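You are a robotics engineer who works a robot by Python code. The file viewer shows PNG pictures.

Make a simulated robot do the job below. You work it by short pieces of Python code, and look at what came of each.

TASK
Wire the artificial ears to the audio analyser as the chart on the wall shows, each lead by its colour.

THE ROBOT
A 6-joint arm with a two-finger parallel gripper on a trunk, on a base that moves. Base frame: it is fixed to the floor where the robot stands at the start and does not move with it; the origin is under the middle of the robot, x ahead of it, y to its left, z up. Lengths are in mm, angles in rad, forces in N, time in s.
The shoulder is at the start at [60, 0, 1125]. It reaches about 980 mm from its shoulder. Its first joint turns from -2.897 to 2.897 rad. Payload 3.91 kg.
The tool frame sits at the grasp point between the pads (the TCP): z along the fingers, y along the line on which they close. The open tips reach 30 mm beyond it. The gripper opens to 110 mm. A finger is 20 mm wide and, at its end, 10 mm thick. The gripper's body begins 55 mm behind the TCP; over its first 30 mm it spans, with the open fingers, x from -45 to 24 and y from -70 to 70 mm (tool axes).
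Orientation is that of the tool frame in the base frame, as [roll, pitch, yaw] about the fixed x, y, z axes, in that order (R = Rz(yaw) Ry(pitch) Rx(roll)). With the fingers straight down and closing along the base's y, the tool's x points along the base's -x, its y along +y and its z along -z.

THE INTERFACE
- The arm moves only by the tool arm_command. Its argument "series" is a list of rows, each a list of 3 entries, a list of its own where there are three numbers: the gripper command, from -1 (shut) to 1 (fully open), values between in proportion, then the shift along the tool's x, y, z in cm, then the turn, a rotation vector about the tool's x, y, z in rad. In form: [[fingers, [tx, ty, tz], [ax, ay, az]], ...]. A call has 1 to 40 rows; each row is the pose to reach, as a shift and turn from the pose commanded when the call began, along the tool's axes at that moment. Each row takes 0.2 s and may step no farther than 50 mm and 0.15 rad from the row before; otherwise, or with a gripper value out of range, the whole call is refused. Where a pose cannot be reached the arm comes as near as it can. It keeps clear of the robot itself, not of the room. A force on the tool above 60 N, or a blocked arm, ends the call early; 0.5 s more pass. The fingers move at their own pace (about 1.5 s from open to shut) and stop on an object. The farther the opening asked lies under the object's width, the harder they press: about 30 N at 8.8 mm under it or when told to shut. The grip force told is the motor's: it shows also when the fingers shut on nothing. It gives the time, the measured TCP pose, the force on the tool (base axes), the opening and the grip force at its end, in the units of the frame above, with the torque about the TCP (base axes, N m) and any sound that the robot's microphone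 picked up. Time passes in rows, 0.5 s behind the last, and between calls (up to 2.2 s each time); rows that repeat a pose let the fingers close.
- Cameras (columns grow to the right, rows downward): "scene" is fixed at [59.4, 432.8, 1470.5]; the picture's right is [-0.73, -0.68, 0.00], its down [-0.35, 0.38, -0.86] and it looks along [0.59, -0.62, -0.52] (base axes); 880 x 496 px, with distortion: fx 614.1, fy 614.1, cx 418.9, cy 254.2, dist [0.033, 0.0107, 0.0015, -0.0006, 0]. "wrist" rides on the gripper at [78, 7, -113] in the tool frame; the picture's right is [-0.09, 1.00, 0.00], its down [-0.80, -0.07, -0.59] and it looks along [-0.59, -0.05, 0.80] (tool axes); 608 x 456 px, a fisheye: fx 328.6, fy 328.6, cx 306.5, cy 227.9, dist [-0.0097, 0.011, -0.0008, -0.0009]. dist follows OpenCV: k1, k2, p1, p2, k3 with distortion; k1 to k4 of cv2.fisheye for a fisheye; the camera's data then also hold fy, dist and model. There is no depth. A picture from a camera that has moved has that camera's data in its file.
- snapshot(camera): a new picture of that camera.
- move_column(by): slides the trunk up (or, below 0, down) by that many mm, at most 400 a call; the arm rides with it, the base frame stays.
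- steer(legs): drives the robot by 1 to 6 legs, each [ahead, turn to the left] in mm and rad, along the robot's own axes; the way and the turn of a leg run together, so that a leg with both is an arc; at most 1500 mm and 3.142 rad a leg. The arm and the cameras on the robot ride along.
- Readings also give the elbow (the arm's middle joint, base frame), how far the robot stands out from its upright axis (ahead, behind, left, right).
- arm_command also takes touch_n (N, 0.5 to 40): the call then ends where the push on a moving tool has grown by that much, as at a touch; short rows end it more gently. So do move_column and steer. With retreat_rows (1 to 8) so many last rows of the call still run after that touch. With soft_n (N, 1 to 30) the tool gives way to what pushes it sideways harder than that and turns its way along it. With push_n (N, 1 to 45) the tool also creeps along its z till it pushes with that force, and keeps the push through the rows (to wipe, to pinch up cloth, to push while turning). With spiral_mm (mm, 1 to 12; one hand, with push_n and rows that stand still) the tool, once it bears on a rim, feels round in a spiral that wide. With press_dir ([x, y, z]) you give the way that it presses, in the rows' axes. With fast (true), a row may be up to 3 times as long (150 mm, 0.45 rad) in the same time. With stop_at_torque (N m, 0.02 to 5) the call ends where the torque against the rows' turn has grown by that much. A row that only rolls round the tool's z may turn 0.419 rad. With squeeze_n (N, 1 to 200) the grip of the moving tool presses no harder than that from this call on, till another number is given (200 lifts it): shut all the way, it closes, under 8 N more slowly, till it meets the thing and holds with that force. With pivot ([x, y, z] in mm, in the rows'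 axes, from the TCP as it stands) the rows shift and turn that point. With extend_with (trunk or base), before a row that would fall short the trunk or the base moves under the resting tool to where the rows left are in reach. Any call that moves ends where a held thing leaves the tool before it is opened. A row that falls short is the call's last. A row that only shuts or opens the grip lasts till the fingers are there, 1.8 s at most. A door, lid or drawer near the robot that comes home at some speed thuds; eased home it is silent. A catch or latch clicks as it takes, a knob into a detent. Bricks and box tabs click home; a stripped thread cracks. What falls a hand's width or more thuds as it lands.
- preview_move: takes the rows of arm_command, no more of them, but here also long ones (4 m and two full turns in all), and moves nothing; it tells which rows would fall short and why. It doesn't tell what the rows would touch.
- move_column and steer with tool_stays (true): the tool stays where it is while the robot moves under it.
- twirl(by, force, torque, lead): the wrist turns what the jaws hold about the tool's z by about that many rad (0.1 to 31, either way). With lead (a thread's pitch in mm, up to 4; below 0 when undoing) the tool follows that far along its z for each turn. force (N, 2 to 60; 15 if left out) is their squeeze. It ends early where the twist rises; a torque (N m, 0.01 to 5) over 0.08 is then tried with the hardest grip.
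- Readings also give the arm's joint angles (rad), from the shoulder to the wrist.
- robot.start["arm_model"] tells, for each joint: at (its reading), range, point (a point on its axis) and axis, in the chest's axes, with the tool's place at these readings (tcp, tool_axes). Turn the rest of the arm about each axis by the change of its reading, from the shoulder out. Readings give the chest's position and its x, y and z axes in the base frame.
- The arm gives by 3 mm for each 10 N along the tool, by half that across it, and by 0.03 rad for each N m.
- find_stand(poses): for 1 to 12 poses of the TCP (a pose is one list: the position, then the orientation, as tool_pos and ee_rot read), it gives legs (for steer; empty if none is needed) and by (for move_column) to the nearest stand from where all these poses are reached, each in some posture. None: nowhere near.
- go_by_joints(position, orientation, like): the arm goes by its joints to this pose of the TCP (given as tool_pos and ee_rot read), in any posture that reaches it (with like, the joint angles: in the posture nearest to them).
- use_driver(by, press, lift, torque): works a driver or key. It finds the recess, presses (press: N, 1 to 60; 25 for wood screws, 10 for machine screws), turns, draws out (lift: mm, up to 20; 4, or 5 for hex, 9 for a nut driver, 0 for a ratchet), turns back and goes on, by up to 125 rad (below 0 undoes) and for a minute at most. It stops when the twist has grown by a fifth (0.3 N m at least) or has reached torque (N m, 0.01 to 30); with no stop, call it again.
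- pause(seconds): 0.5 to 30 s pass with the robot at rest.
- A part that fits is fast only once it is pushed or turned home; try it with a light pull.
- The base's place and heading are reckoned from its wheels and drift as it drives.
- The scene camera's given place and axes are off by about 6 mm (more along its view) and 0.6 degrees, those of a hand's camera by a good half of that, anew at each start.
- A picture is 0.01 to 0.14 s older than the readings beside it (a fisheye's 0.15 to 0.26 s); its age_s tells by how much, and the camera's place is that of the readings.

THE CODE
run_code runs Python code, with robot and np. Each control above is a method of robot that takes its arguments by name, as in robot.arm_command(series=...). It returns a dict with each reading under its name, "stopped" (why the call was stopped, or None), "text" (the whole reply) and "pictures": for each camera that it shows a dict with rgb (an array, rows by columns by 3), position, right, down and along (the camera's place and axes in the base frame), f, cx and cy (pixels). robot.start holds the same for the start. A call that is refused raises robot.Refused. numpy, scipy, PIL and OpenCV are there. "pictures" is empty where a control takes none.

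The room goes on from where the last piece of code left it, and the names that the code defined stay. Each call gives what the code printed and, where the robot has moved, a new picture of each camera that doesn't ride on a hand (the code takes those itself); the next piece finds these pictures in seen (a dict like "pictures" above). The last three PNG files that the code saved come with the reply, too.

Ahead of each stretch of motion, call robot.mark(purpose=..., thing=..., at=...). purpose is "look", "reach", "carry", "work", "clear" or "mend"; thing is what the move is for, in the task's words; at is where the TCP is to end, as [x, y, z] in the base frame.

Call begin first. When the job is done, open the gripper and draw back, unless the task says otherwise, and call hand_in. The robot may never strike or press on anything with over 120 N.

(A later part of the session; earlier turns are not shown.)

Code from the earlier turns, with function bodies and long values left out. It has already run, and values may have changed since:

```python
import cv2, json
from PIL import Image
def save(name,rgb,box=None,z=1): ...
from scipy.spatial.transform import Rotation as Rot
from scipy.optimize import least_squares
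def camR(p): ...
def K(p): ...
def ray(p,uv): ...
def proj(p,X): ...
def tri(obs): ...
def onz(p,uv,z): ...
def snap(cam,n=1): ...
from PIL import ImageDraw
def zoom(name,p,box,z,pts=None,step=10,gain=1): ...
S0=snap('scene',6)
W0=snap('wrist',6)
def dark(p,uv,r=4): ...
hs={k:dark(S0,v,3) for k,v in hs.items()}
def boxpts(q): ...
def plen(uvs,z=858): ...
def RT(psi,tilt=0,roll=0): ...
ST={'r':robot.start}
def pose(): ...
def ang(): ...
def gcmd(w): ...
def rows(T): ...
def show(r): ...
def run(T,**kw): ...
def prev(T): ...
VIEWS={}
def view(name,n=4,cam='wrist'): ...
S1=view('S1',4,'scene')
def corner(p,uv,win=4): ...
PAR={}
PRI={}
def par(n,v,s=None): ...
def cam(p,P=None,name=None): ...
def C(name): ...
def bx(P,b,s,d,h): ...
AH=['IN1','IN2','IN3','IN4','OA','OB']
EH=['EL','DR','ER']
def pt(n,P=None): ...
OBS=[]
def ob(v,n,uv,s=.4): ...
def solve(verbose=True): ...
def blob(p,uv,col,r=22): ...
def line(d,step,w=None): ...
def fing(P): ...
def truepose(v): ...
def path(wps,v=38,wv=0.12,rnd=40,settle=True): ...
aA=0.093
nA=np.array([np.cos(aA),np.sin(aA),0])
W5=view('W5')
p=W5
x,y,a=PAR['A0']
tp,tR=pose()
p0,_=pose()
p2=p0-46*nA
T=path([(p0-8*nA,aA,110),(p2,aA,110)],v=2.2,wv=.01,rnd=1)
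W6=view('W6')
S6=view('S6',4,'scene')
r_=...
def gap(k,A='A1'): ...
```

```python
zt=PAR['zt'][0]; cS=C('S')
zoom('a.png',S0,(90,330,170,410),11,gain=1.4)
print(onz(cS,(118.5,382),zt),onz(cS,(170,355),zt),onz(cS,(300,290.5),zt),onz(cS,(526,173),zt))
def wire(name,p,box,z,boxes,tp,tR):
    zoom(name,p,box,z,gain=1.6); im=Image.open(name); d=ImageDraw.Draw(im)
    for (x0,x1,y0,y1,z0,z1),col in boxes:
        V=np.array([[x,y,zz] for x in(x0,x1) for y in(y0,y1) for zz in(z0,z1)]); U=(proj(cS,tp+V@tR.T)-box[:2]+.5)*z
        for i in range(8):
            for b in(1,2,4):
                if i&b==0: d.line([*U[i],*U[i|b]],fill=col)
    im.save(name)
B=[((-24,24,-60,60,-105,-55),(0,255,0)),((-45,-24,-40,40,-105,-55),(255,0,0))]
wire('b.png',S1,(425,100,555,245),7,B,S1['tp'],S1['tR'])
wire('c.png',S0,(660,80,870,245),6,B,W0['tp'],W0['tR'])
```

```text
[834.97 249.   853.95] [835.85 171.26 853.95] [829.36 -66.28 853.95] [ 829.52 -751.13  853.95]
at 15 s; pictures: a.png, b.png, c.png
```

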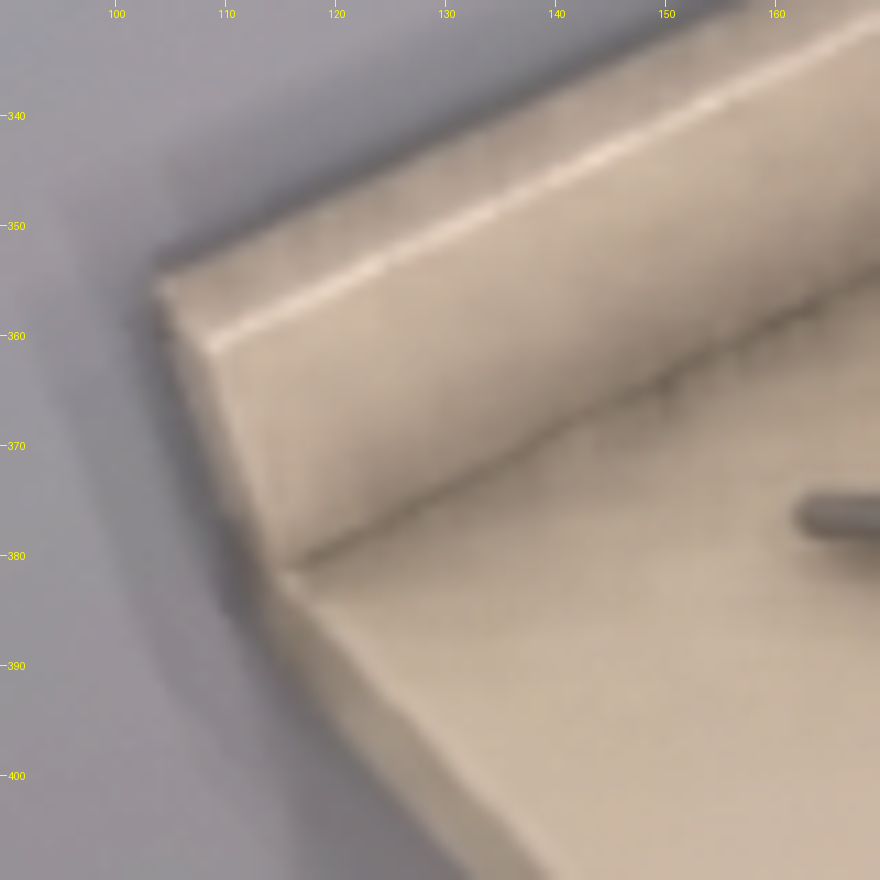

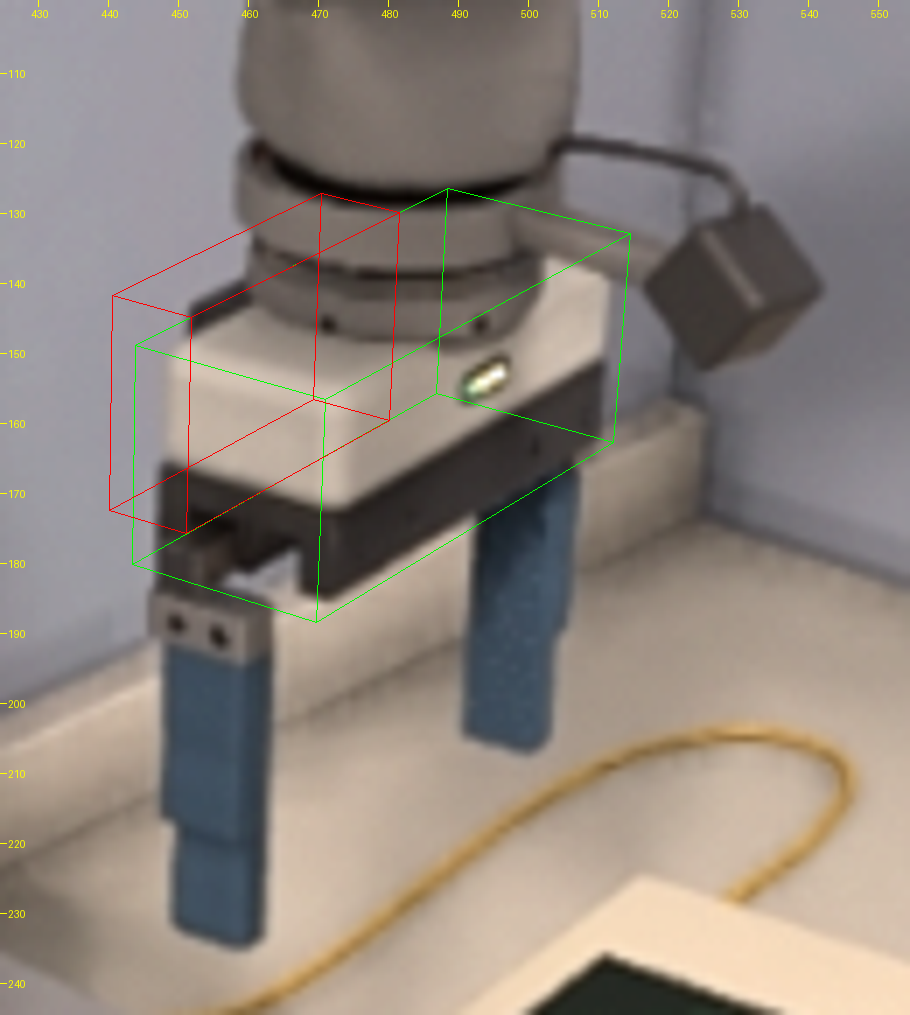

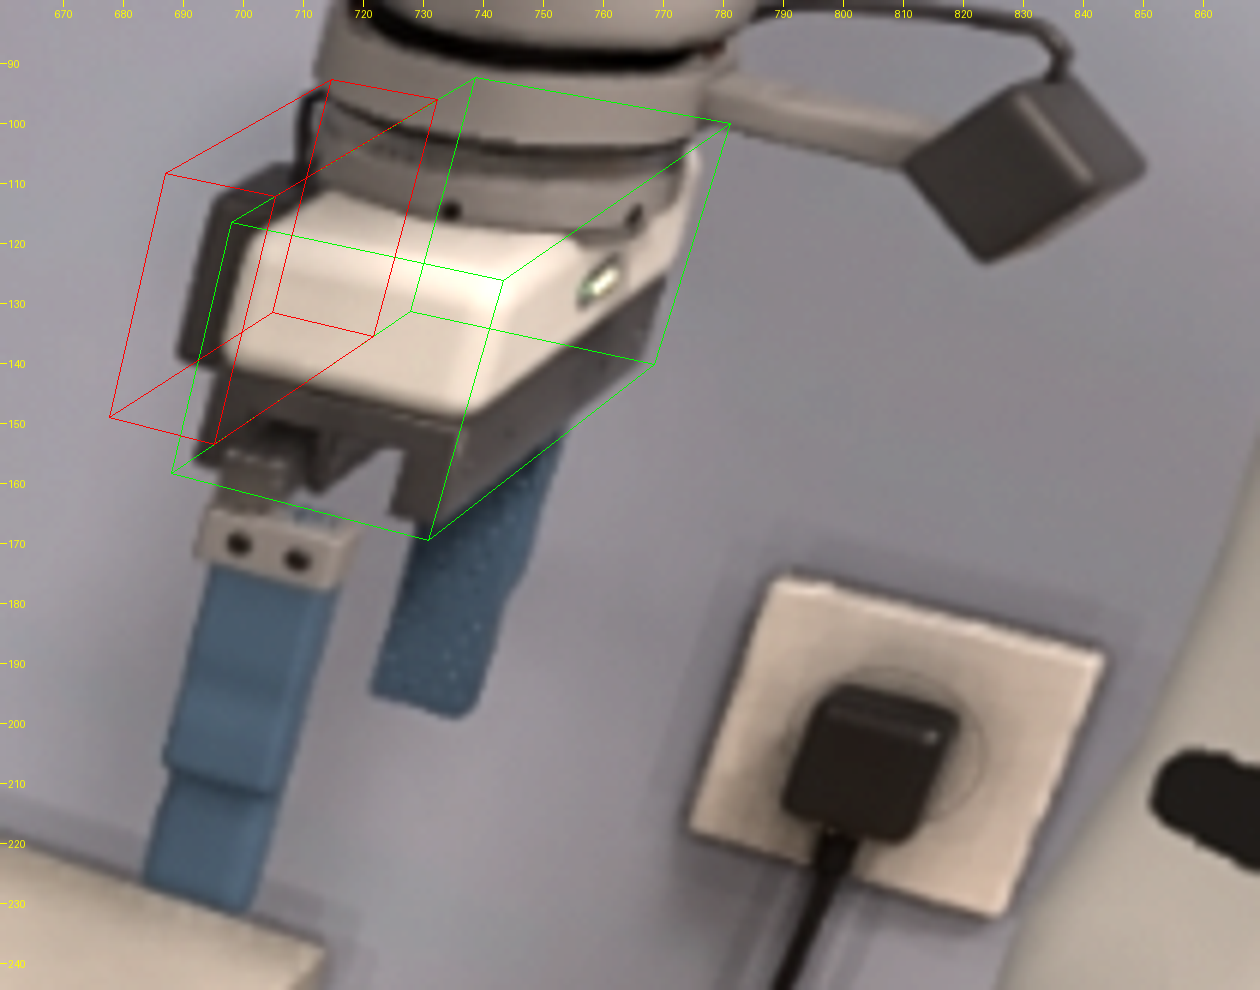

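```python
p0,_=pose()
robot.mark(purpose='work',thing='audio analyser, eased forward to make room for the plugs',at=(p0-9*nA).round(1).tolist())
r=run(line(-9*nA,2.25),touch_n=25)
GZ=26.5; TILT=0.21
def tcp_for(g,psi,tilt=TILT,off=(0,0,GZ),roll=0): return np.array(g,float)-RT(psi,tilt,roll)@np.array(off,float)
def hd(psi): return np.array([np.cos(psi),np.sin(psi),0])
Z=np.array([0,0,1.])
psi=0.597; g=pt('r2')-2*hd(psi)
hov=tcp_for(g+45*Z-6*hd(psi),psi)
p0,_=pose()
T=path([(p0+24*nA+8*Z,aA,110),(p0+26*nA+85*Z,aA,110),((630,-90,1015),(.3,.1),50),((745,100,985),(psi,TILT),30),(hov,(psi,TILT),30)],v=32,rnd=[10,25,60,40])
print(T.round(1)); prev(T)
```

```text
stopped: None | t 16.1 pos [580.4, -264.9, 909.4] ang [0.092, -0.0, -0.007] F [18.0, 2.2, 1.1] T [0.22, 0.25, -0.19] w 109.8 0.1 q [0.471, 0.806, 0.0, 1.637, -0.007, 0.693, -0.555]
  > joints allow a turn about the tool's z of: [3.491, -2.443]
  > stops so far: 1, the hardest at 66 N
[[ 590.5 -264.   912.8    0.1    0.    -0.   110. ]
 [ 604.6 -262.6  929.7    0.1    0.     0.   110. ]
 [ 605.4 -262.6  960.4    0.1    0.     0.   110. ]
 [ 607.  -255.9  989.3    0.1    0.     0.   107.7]
 [ 611.1 -227.7  998.6    0.1    0.     0.    97.9]
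 [ 615.2 -197.5 1002.2    0.2    0.     0.    87.4]
 [ 619.4 -167.4 1005.8    0.2    0.1    0.    76.9]
 [ 623.8 -137.3 1009.2    0.2    0.1    0.    66.6]
 [ 630.7 -107.5 1011.1    0.3    0.1    0.    57.7]
 [ 640.8  -78.6 1010.9    0.3    0.1    0.    50.8]
 [ 654.   -51.  1008.6    0.4    0.1    0.    46.1]
 [ 669.4  -24.8 1004.7    0.4    0.1    0.    43.1]
 [ 685.2    1.1 1000.6    0.4    0.2    0.    40.4]
 [ 700.9   27.1  996.5    0.5    0.2    0.    37.7]
 [ 716.6   53.1  992.4    0.5    0.2    0.    34.9]
 [ 732.3   78.9  987.4    0.6    0.2    0.    32.3]
 [ 747.5  102.5  975.4    0.6    0.2    0.    30.5]
 [ 760.8  121.2  955.3    0.6    0.2    0.    30. ]
 [ 768.6  131.8  940.4    0.6    0.2    0.    30. ]
 [ 772.3  136.7  933.5    0.6    0.2    0.    30. ]
 [ 773.3  138.   931.7    0.6    0.2    0.    30. ]
 [ 773.3  138.1  931.6    0.6    0.2    0.    30. ]]
22 rows: every row is in reach
at 16 s; pictures: scene
```

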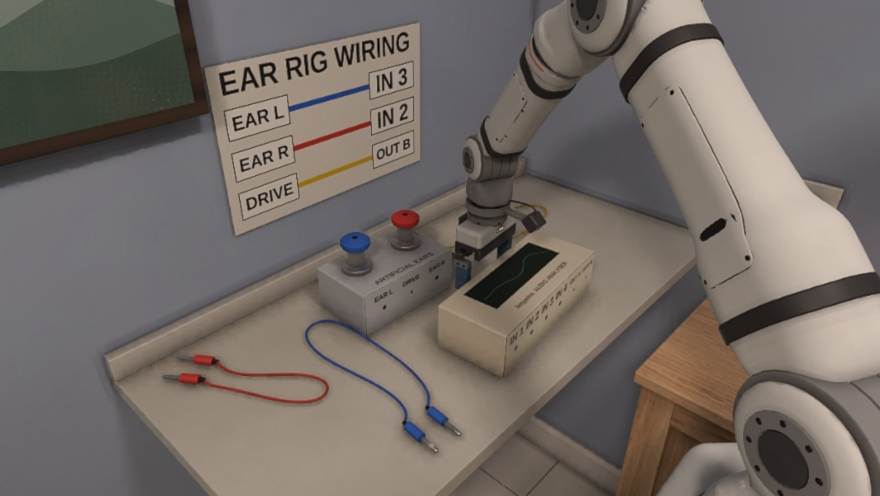

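```python
ST['r0']=dict(ST['r']); rr=dict(ST['r']); rr['tool_pos']=[573.0,-266.2,908.5]; ST['r']=rr   # commanded pose (the hand is held back by the load)
p0,_=pose()
T=path([(p0+30*nA+8*Z,aA,110),(p0+32*nA+95*Z,aA,110),((620,-60,1025),(.3,.1),50),((735,95,995),(psi,TILT),30),(hov,(psi,TILT),30)],v=32,rnd=[10,25,70,40])
robot.mark(purpose='reach',thing='red lead, first plug',at=hov.round(1).tolist())
r=run(T)
W7=view('W7'); S7=view('S7',4,'scene')
zoom('w.png',W7,(0,0,608,330),3,step=20,gain=1.2,pts=proj(C('W7'),[pt('r1'),pt('r2')]))
print(hov)
```

```text
stopped: None | t 21.0 pos [772.9, 140.1, 930.5] ang [0.602, 0.21, -0.001] F [0.5, -0.2, -0.8] T [0.01, -0.03, -0.01] w 30.2 0.1 q [-0.169, 1.007, 0.0, 1.154, 0.12, 0.792, -0.508]
  > joints allow a turn about the tool's z of: [3.491, -2.443]
  > stops so far: 1, the hardest at 66 N
[773.3  138.11 931.57]
at 21 s; pictures: scene, w.png
```

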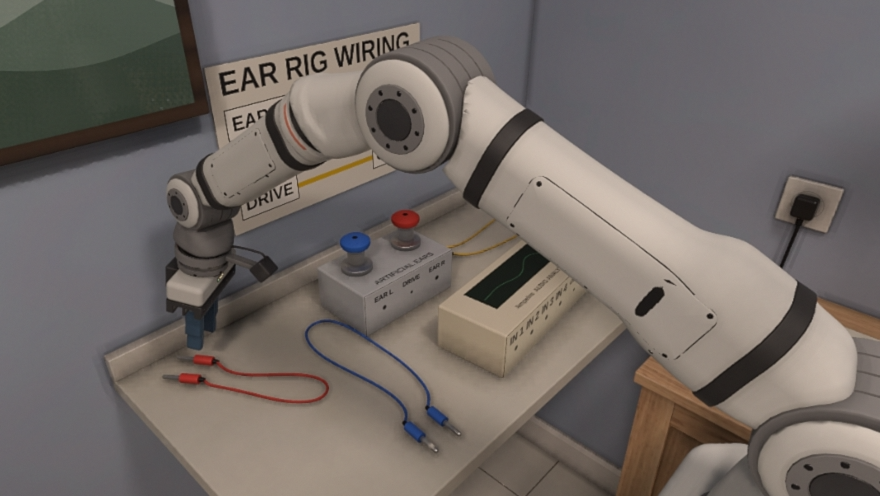

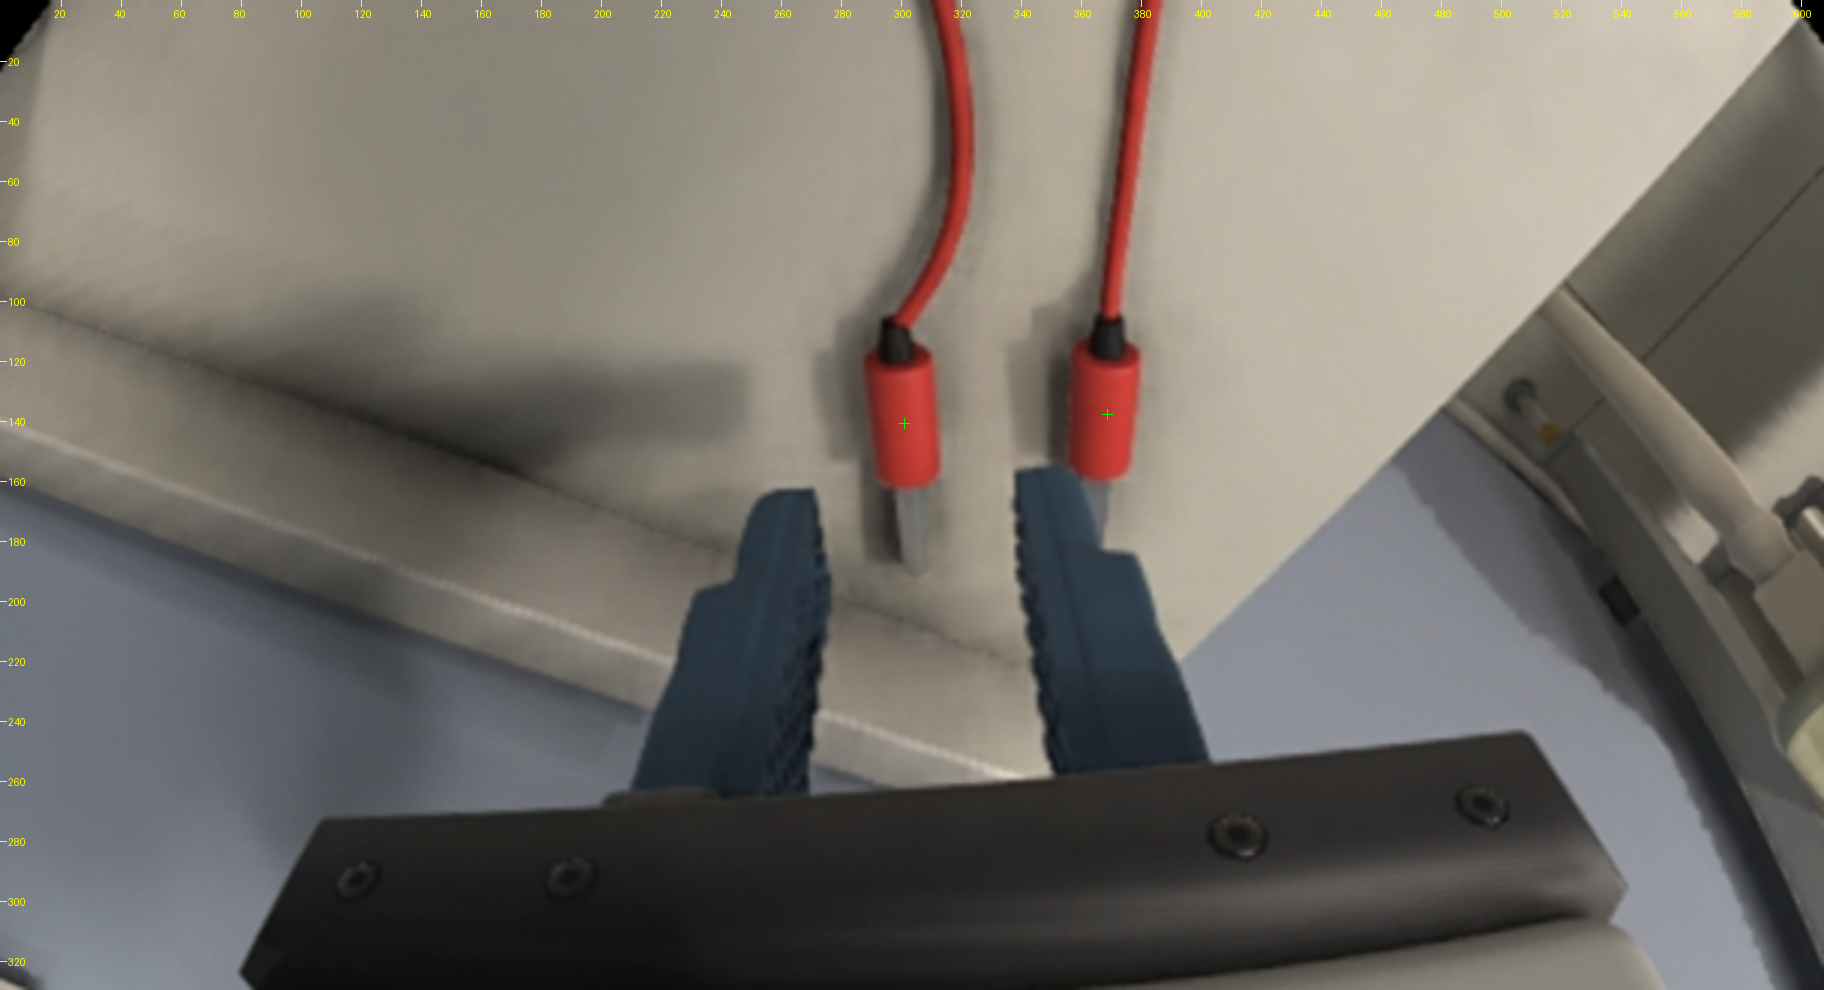

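```python
from scipy.spatial import ConvexHull
def chroma(p,col):
    a=p['rgb'].astype(float)
    return {'r':a[...,0]-(a[...,1]+a[...,2])/2,'b':a[...,2]-a[...,0],'y':(a[...,0]+a[...,1])/2-a[...,2]}[col]
def contour(p,uv,col,r=45,frac=.45,op=1.2):
    m=chroma(p,col); u,v=int(round(uv[0])),int(round(uv[1]))
    bg=np.median(m[max(v-r,0):v+r,max(u-r,0):u+r]); th=bg+frac*(m[v-1:v+2,u-1:u+2].mean()-bg)
    z=4; M=(cv2.resize(m,None,fx=z,fy=z,interpolation=cv2.INTER_CUBIC)>th).astype(np.uint8)
    dt=cv2.distanceTransform(M,cv2.DIST_L2,5); k=max(3,int(dt[v*z-8:v*z+8,u*z-8:u*z+8].max()*op))|1
    O=cv2.morphologyEx(M,cv2.MORPH_OPEN,cv2.getStructuringElement(cv2.MORPH_ELLIPSE,(k,k)))
    n,lab=cv2.connectedComponents(O); O=(lab==lab[v*z+2,u*z+2]).astype(np.uint8)
    O=cv2.dilate(O,np.ones((7,7),np.uint8))&M
    c=max(cv2.findContours(O,cv2.RETR_EXTERNAL,cv2.CHAIN_APPROX_NONE)[0],key=len)[:,0].astype(float)
    c=c[ConvexHull(c).vertices]; out=[]
    for a,b in zip(c,np.roll(c,-1,0)):
        n=max(1,int(np.linalg.norm(b-a)/6)); out+=[a+(b-a)*i/n for i in range(n)]
    return (np.array(out)+.5)/z-.5
def cyl(c,d,R,s0,s1,n=28):
    d=d/np.linalg.norm(d); a=np.cross(d,[0.01,0.02,1.]); a/=np.linalg.norm(a); b=np.cross(d,a); t=np.linspace(0,2*np.pi,n,endpoint=False)
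    ring=R*(np.outer(np.cos(t),a)+np.outer(np.sin(t),b)); return np.r_[c+s0*d+ring,c+s1*d+ring]
def hulld(U,P):
    h=ConvexHull(U); return (P@h.equations[:,:2].T+h.equations[:,2]).max(1)
def draw(name,cm,box,z,shapes,pts=None,gain=1.3):
    zoom(name,cm,box,z,pts=pts,gain=gain); im=Image.open(name); d=ImageDraw.Draw(im)
    for S in shapes:
        U=proj(cm,S); U=(U[ConvexHull(U).vertices]-box[:2]+.5)*z; d.line([tuple(q) for q in np.r_[U,U[:1]]],fill=(0,255,255))
    im.save(name)
def lying(v,uv,col,psi0,R=None,L=None):
    cm=C(v); ct=contour(VIEWS[v],uv,col); zt=PAR['zt'][0]; c0=onz(cm,uv,zt+7)
    def un(q):
        R_=R or q[3]; L_=L or q[4]; return np.array([q[0],q[1],zt+R_]),hd(q[2]),R_,L_
    def f(q):
        c,d,R_,L_=un(q); return np.r_[hulld(proj(cm,cyl(c,d,R_,-L_/2,L_/2)),ct),(q[3]-7)*.01,(q[4]-29)*.01]
    s=least_squares(f,[c0[0],c0[1],psi0,7,29],loss='soft_l1',f_scale=.3,x_scale=[1,1,.03,1,1],diff_step=None)
    c,d,R_,L_=un(s.x); print('centre',c,'psi',round(s.x[2],3),'R',round(R_,2),'L',round(L_,2),'rms',s.fun.std().round(2)); return c,s.x[2],R_,L_
c2,ps2,R_,L_=lying('W7',(300,140),'r',.6); c1,ps1,R1,L1=lying('W7',(367,138),'r',.6)
draw('a.png',C('W7'),(260,90,400,210),9,[cyl(c2,hd(ps2),R_,-L_/2,L_/2),cyl(c2,hd(ps2),3.17,L_/2,L_/2+29),cyl(c1,hd(ps1),R1,-L1/2,L1/2)])
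lying('W4',(222,243),'y',1.5); lying('W1',(260,205),'y',1.5); lying('S',(436,415),'b',3.05); lying('S',(413,430),'b',3.05); lying('S',(188,378),'r',.6)
p=W7;print(p['tR'].T@(p['position']-p['tp']))
```

```text
centre [784.97 146.55 860.2 ] psi 0.567 R 6.25 L 22.64 rms 0.24
centre [763.82 180.86 860.15] psi 0.573 R 6.2 L 22.05 rms 0.36
centre [ 711.46 -318.38  859.49] psi 1.513 R 5.54 L 26.88 rms 0.17
centre [ 711.56 -318.28  859.36] psi 1.519 R 5.42 L 26.89 rms 0.19
centre [454.81  -6.93 860.47] psi 3.058 R 6.52 L 25.85 rms 0.26
centre [458.46  33.09 860.44] psi 3.048 R 6.49 L 26.21 rms 0.22
centre [761.95 179.97 860.2 ] psi 0.65 R 6.25 L 23.32 rms 0.15
[  79.26    7.33 -114.65]
at 21 s; pictures: a.png
```

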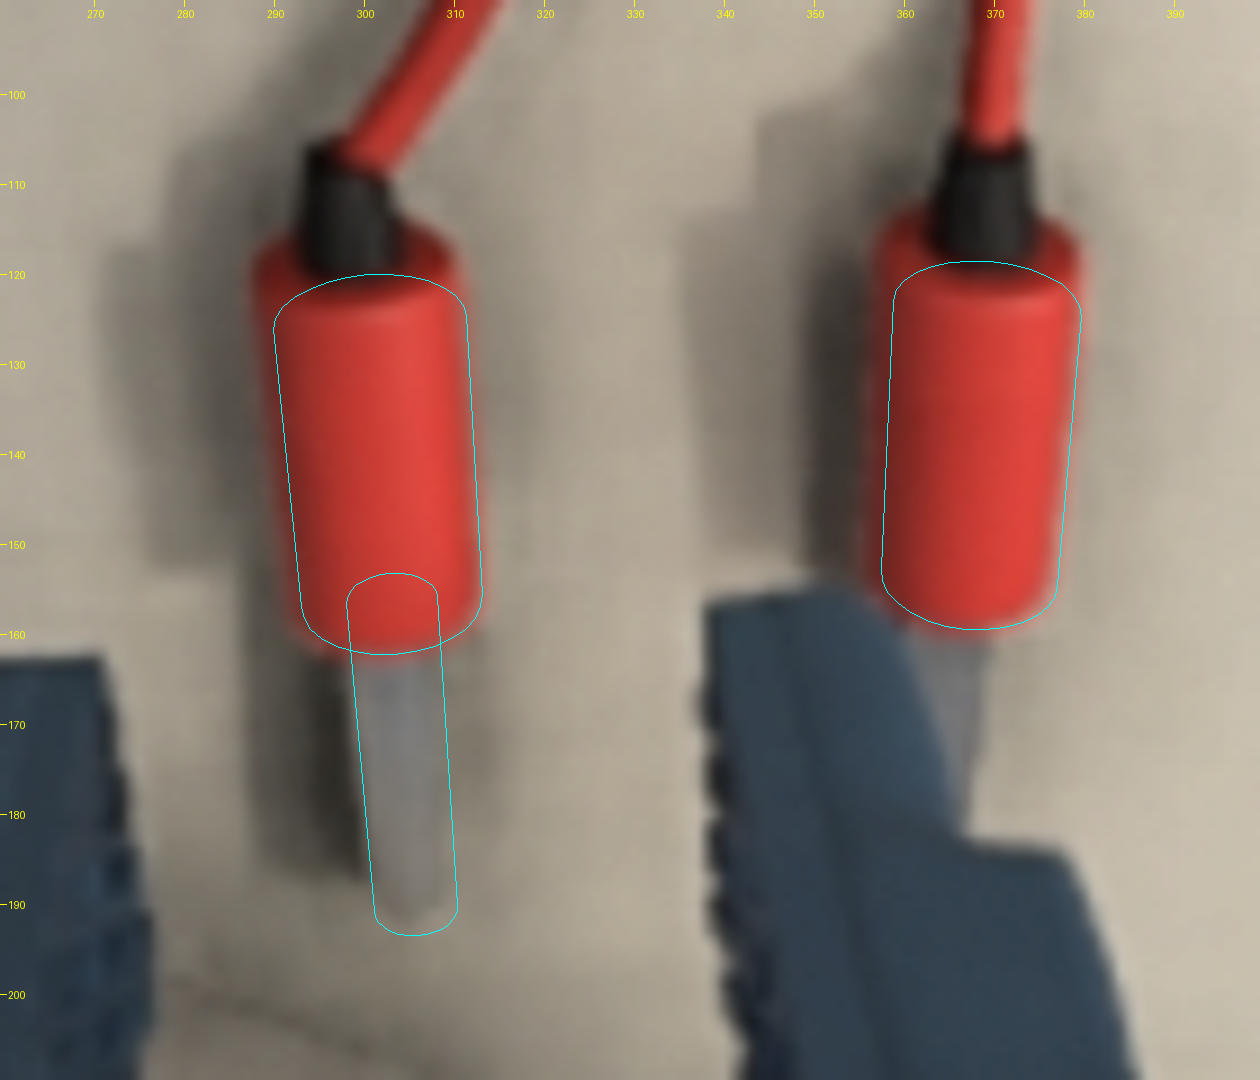

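```python
def chroma(p,col):
    a=p['rgb'].astype(float); s=a.sum(2)+60
    return 300*{'r':a[...,0]-(a[...,1]+a[...,2])/2,'b':a[...,2]-a[...,0],'y':(a[...,0]+a[...,1])/2-a[...,2]}[col]/s
contour.__defaults__=(45,.42,.9)
c2,ps2,R_,L_=lying('W7',(300,140),'r',.6); c1,ps1,R1,L1=lying('W7',(367,138),'r',.6)
draw('a.png',C('W7'),(260,90,400,210),9,[cyl(c2,hd(ps2),R_,-L_/2,L_/2),cyl(c2,hd(ps2),3.17,L_/2,L_/2+28),cyl(c1,hd(ps1),R1,-L1/2,L1/2)],pts=contour(W7,(300,140),'r')[::3])
lying('W4',(222,243),'y',1.5); lying('W1',(260,205),'y',1.5); lying('S',(436,415),'b',3.05); lying('S',(413,430),'b',3.05); lying('S',(188,378),'r',.6);lying('S',(202,359),'r',.6)
```

```text
centre [784.18 145.56 860.54] psi 0.575 R 6.59 L 24.12 rms 0.35
centre [763.13 179.48 860.56] psi 0.57 R 6.61 L 23.35 rms 0.4
centre [ 710.89 -318.53  859.79] psi 1.501 R 5.84 L 28.15 rms 0.27
centre [ 711.02 -318.8   859.78] psi 1.517 R 5.83 L 28.42 rms 0.34
centre [455.16  -6.82 860.46] psi 3.051 R 6.51 L 28.39 rms 0.36
centre [458.62  33.27 860.46] psi 3.048 R 6.51 L 28.61 rms 0.35
centre [760.03 179.89 860.73] psi 0.616 R 6.78 L 25.73 rms 0.17
centre [781.14 145.99 860.73] psi 0.576 R 6.78 L 26.01 rms 0.14
at 21 s; pictures: a.png
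```

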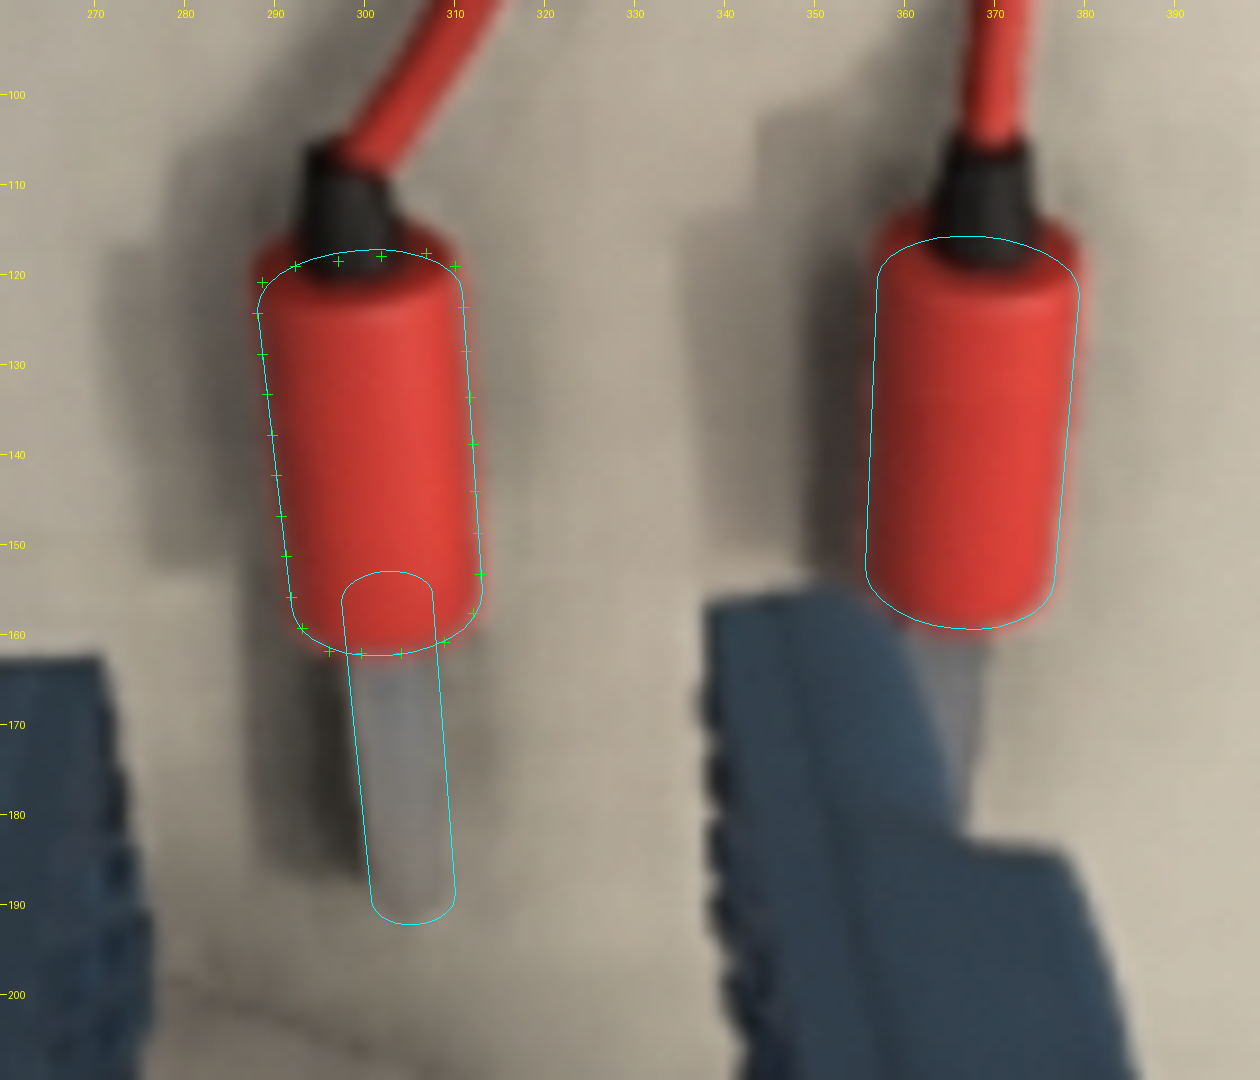

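```python
psi=0.578; g=c2-3.4*hd(psi)
tgt=tcp_for(g,psi)-2.2*Z
def lowtip():
    tp,tR=pose(); w=ST['r']['grip_width']/2; return min((tp+tR@np.array([x,y,30]))[2] for x in(-10,10) for y in(-w,w))
robot.mark(purpose='reach',thing='red lead, first plug',at=tgt.round(1).tolist())
r=run(path([(tgt+22*Z,(psi,TILT),28),(tgt,(psi,TILT),26)],v=5,wv=.03,rnd=10),touch_n=3)
print(tgt,lowtip(),PAR['zt'])
W8=view('W8')
draw('a.png',C('W8'),(230,110,390,270),7,[cyl(c2,hd(ps2),R_,-15.5,L_/2),cyl(c2,hd(ps2),3.17,L_/2,L_/2+27.5)])
```

```text
stopped: None | t 24.4 pos [776.6, 139.5, 886.2] ang [0.576, 0.209, -0.001] F [0.1, 0.0, -0.3] T [0.03, 0.01, 0.01] w 26.5 0.1 q [-0.169, 1.084, 0.0, 1.131, 0.122, 0.738, -0.49]
  > joints allow a turn about the tool's z of: [3.491, -2.443]
  > stops so far: 1, the hardest at 66 N
[776.71 140.68 884.26] 854.7703391610837 [853.95]
at 24 s; pictures: scene, a.png
```

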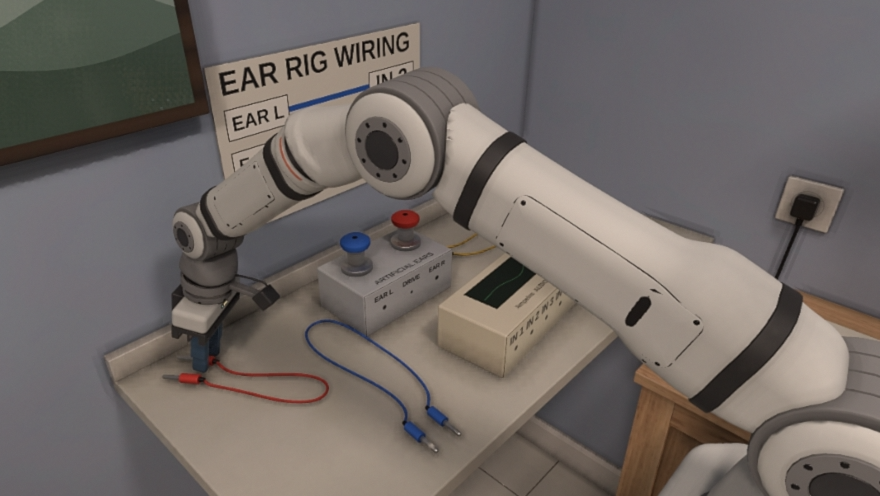

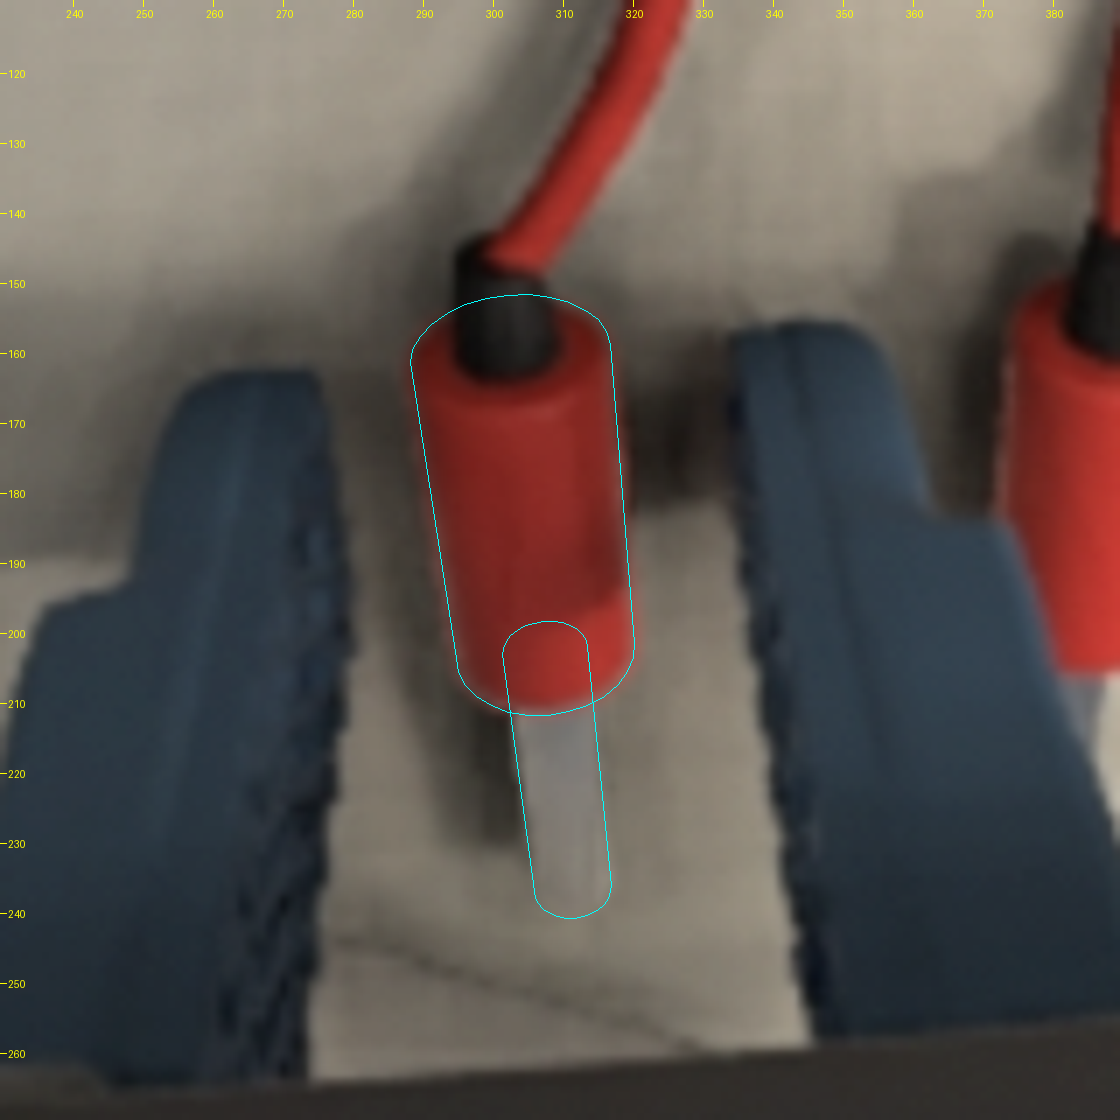

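```python
r=run(line(-4*Z,.8,w=21),touch_n=2.5)
print(lowtip())
```

```text
stopped: None | t 26.0 pos [776.4, 141.1, 882.7] ang [0.578, 0.207, 0.002] F [0.0, -0.7, 0.1] T [0.0, 0.01, -0.02] w 20.5 0.0 q [-0.171, 1.091, 0.0, 1.127, 0.122, 0.735, -0.489]
  > joints allow a turn about the tool's z of: [3.491, -2.443]
  > stops so far: 1, the hardest at 66 N
851.2692555399777
at 26 s; pictures: scene
```

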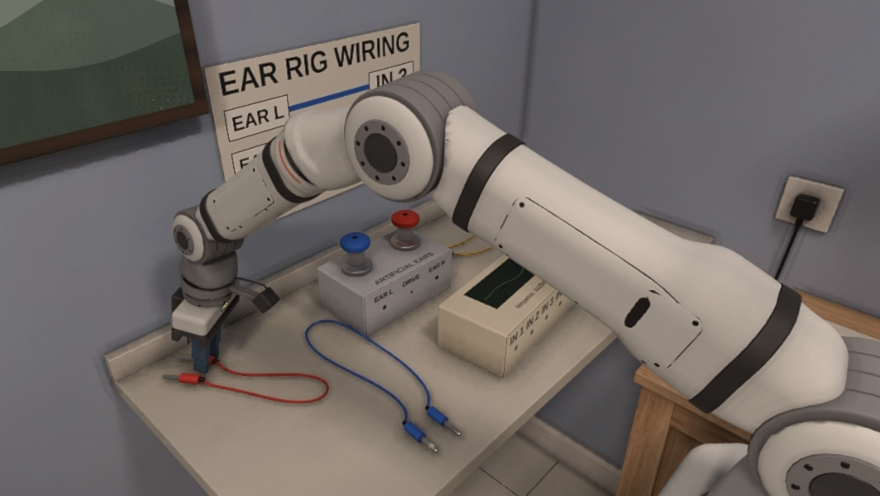

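```python
W9=view('W9')
def front_only(ct,frac=.25):
    v0,v1=ct[:,1].min(),ct[:,1].max(); return ct[ct[:,1]>v0+frac*(v1-v0)]
cts={v:front_only(contour(VIEWS[v],proj(C(v),c2),'r')) for v in('W7','W8','W9')}
def f(q):
    return np.concatenate([hulld(proj(C(v),cyl(q[:3],hd(q[3]),q[4],-28,0)),ct) for v,ct in cts.items()])
s=least_squares(f,[*(c2+12*hd(ps2)),ps2,6.6],loss='soft_l1',f_scale=.3,x_scale=[1,1,1,.03,1]); print(s.x,s.fun.std())
for v in('W7','W8','W9'):
    p=VIEWS[v];print(p['tp'],p['position'],p['tR'].T@(p['position']-p['tp']))
draw('a.png',C('W9'),(230,110,390,270),7,[cyl(s.x[:3],hd(s.x[3]),s.x[4],-28,0),cyl(s.x[:3],hd(s.x[3]),3.17,0,28)],gain=1.8)
tp,tR=pose(); print('front in tool',tR.T@(s.x[:3]-tp))
```

```text
[792.86 151.23 862.63   0.57   6.59] 0.5790870933123585
[772.9 140.1 930.5] [ 685.1   88.8 1026.1] [  79.26    7.33 -114.65]
[776.6 139.5 886.2] [687.2  91.  981.7] [  79.37    7.91 -114.46]
[776.4 141.1 882.7] [688.2  92.1 977.9] [  78.93    7.29 -113.84]
front in tool [-14.78  -0.54  23.61]
at 26 s; pictures: a.png
```

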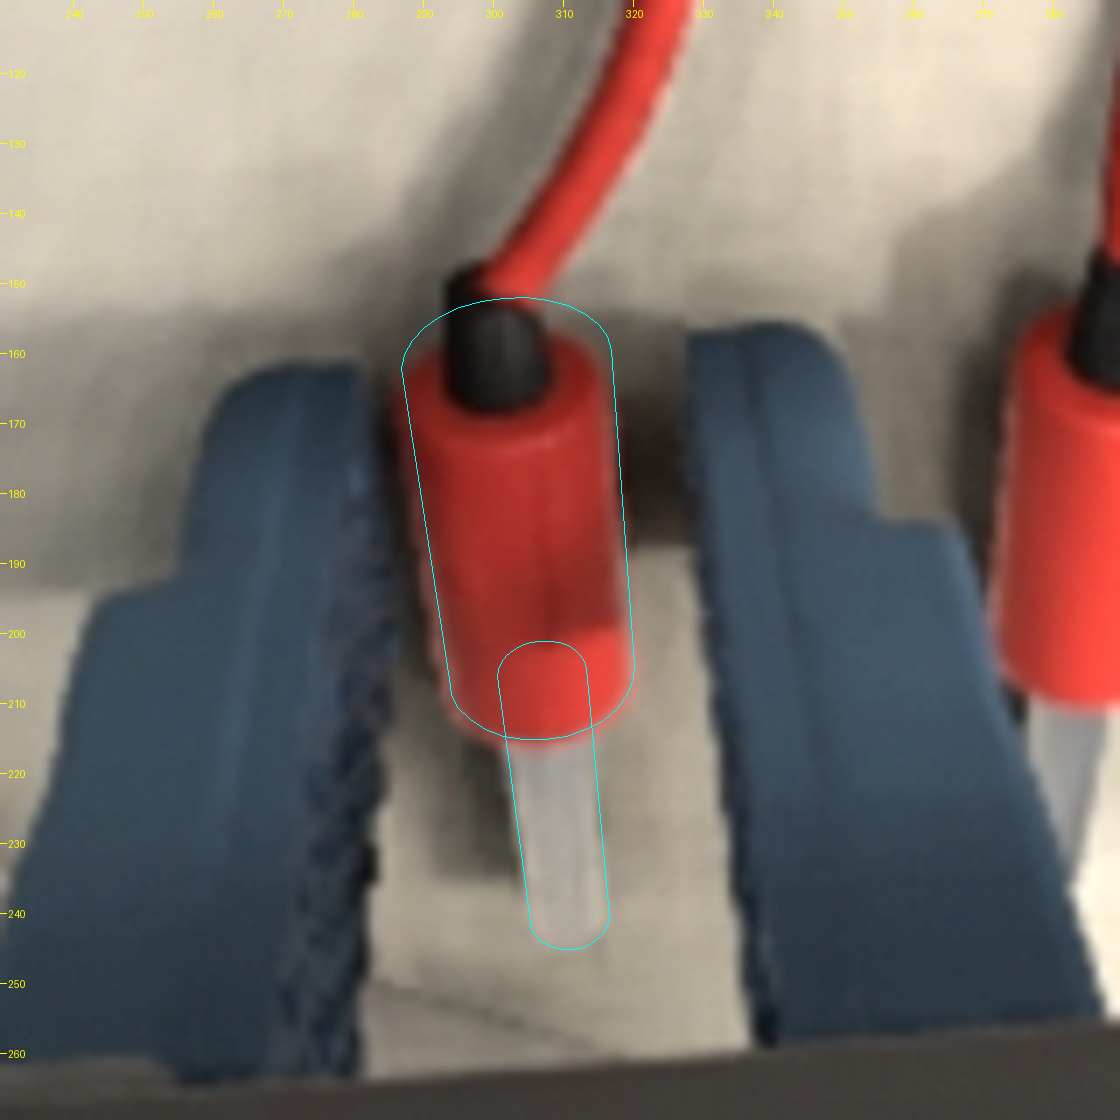

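```python
def grip(w,n=1,**kw):
    r=robot.arm_command(series=[[gcmd(w),[0,0,0],[0,0,0]]]*n,**kw); ST['r']=r; ST['w']=w; show(r); return r
r=grip(0)
W10=view('W10')
zoom('a.png',W10,(230,110,390,270),7,gain=1.8)
```

```text
stopped: None | t 26.8 pos [776.1, 141.0, 882.7] ang [0.576, 0.209, 0.001] F [0.3, -0.5, 0.6] T [0.04, -0.01, 0.02] w 12.5 29.9 q [-0.171, 1.093, 0.0, 1.124, 0.122, 0.735, -0.489]
  > mean force: [-0.29, 0.08, 0.74]
  > joints allow a turn about the tool's z of: [3.491, -2.443]
  > stops so far: 1, the hardest at 66 N
at 27 s; pictures: scene, a.png
```

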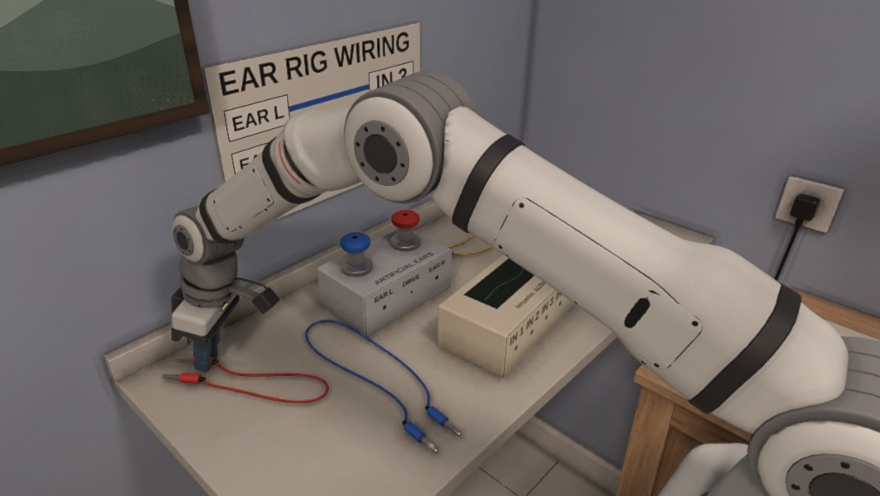

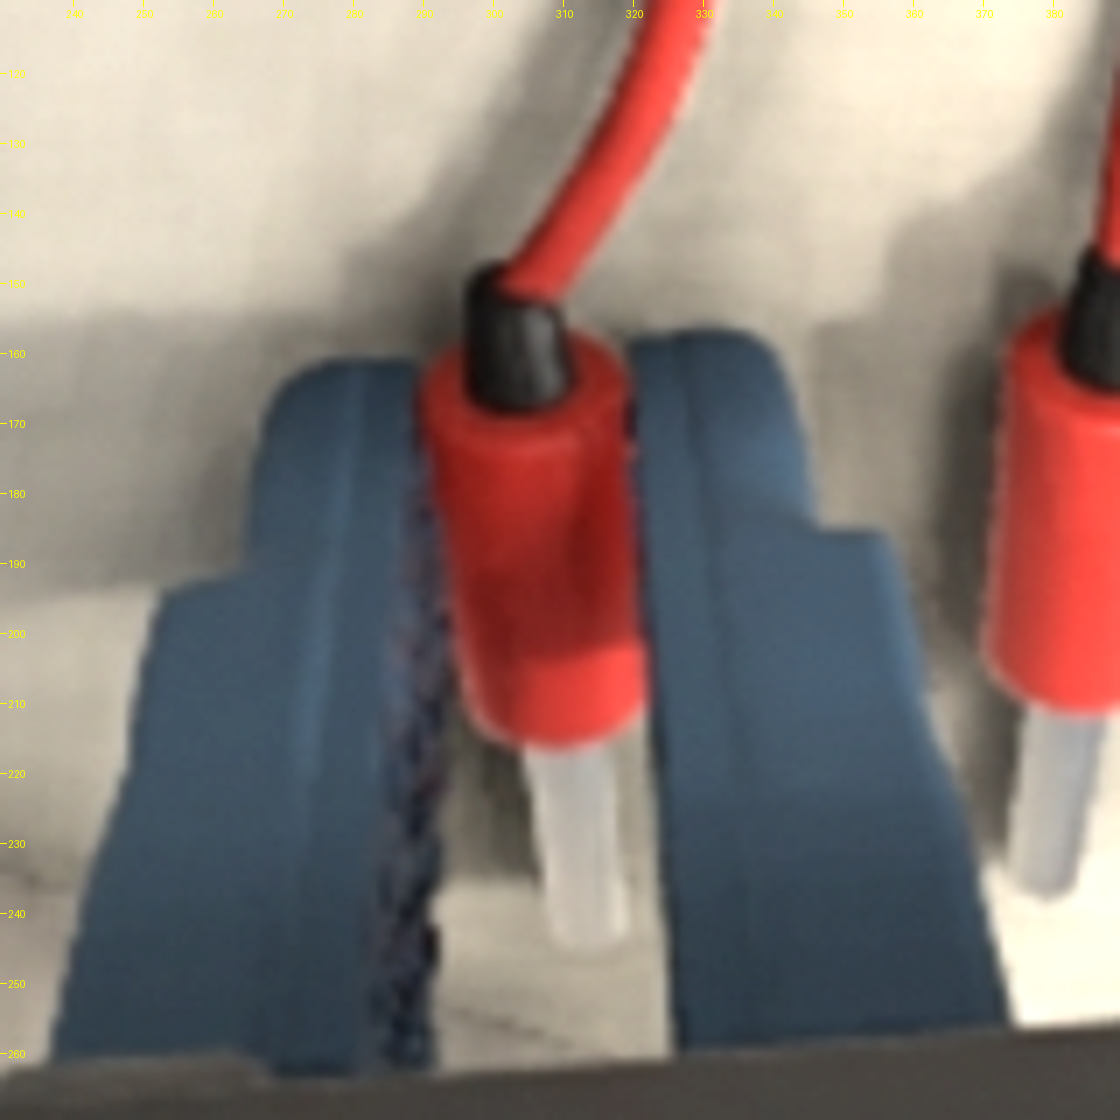

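```python
PRI['zt']=(np.array([851.5]),np.array([1.2]))
par('A2',PAR['A1']+[-9,-1,0],[30,30,.2])
for k in AH[:4]:
    uv=dark(S7,dark(S7,proj(C('S'),pt('A2.'+k)),3),3)
    if k in('IN1','IN2','IN3'): ob('S','A2.'+k,uv,.3)
for k in ('sbl','sfl'): ob('S','A2.'+k,corner(S7,proj(C('S'),pt('A2.'+k)),3),.4)
solve(); print([gap(k,'A2') for k in EH],np.linalg.norm(bx(PAR,'A2',142,59,0)-bx(PAR,'A0',142,59,0)))
MT=np.mean([VIEWS[v]['tR'].T@(VIEWS[v]['position']-VIEWS[v]['tp']) for v in VIEWS if v[0]=='W'],0); MR=Rot.from_matrix([VIEWS[v]['tR'].T@camR(VIEWS[v]) for v in VIEWS if v[0]=='W']).mean().as_matrix(); print(MT)
def toolcam(p):
    q=dict(p); q['position']=MT+PAR['wp']; q['right'],q['down'],q['along']=(Rot.from_rotvec(PAR['wr']).as_matrix()@MR).T; return q
def inhand(v,uv,col,R,tipuv=None):
    """plug gripped while lying on the table: front centre and axis in the tool frame"""
    p=VIEWS[v]; tc=toolcam(p); ct=front_only(contour(p,uv,col)); tp,tR=p['tp'],p['tR']; z=PAR['zt'][0]+R
    def un(q):
        F=np.array([q[0],q[1],0.]); F[2]=(z-tp[2]-tR[2]@F)/tR[2,2]; d=np.array([-1,q[2],0.]); d[2]=-(tR[2]@d)/tR[2,2]; return F,d/np.linalg.norm(d)
    def f(q):
        F,d=un(q); return hulld(proj(tc,cyl(F,d,q[3],-27,0)),ct)
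    s=least_squares(f,[-17,0,0,R],loss='soft_l1',f_scale=.3,x_scale=[1,1,.03,1]); F,d=un(s.x); print('F',F,'d',d.round(3).tolist(),'R',s.x[3].round(2),'rms',s.fun.std().round(2)); return F,d
F,d=inhand('W10',(306,190),'r',6.5)
draw('a.png',toolcam(W10),(250,130,370,270),8,[cyl(F,d,6.5,-27,0),cyl(F,d,3.17,0,28)],gain=1.6)
```

```text
cost 30.007328827533833 n 88
sr [0.008, -0.0008, 0.0044] +- [0.0023, 0.0029, 0.0029]
sp [6.1, 0.8, -1.2] +- [3.19, 2.63, 3.86]
wr [-0.0052, -0.0085, 0.0037] +- [0.002, 0.002, 0.0025]
wp [-5.0, -0.1, 2.4] +- [0.79, 0.45, 1.26]
zt [852.0] +- [1.1]
A0 [470.8855, -128.2404, 0.0932] +- [1.1, 0.99, 0.0]
Adim [284.9, 118.1, 77.7] +- [1.43, 0.77, 0.83]
Ah [28.4, 74.2, 120.1, 166.0, 215.1, 260.7] +- [1.04, 1.01, 1.06, 1.12, 1.19, 1.25]
hh [37.3] +- [0.67]
Ahh [37.7] +- [0.81]
scr [44.0, 242.5, 44.8, 104.0] +- [0.75, 1.17, 0.53, 0.62]
E0 [650.1255, -60.6064, -0.0309] +- [1.05, 1.18, 0.0]
Edim [196.2, 120.2, 77.0] +- [1.15, 2.05, 0.88]
Eh [37.4, 97.8, 157.7] +- [0.85, 1.12, 1.01]
b1 [455.7, -7.2] +- [1.27, 1.15]
b2 [459.2, 33.1] +- [1.33, 1.21]
r1 [763.7, 181.0] +- [1.74, 1.83]
r2 [785.5, 146.4] +- [1.72, 1.75]
y1 [712.1, -318.6] +- [1.2, 0.7]
y2 [752.1, -320.5] +- [1.44, 0.89]
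fg [-0.6, 0.4, 0.2] +- [0.25, 0.55, 1.27]
A1 [445.1713, -130.3882, 0.0961] +- [1.14, 1.06, 0.0]
A2 [436.1577, -131.333, 0.0936] +- [1.24, 1.12, 0.01]
[np.float64(96.87814669484143), np.float64(89.37698401105794), np.float64(81.95084891999801)] 34.81901766565587
[  79.48    6.98 -114.  ]
F [-17.26   0.46  28.39] d [-0.978, 0.006, 0.207] R 6.84 rms 0.21
at 27 s; pictures: a.png
```

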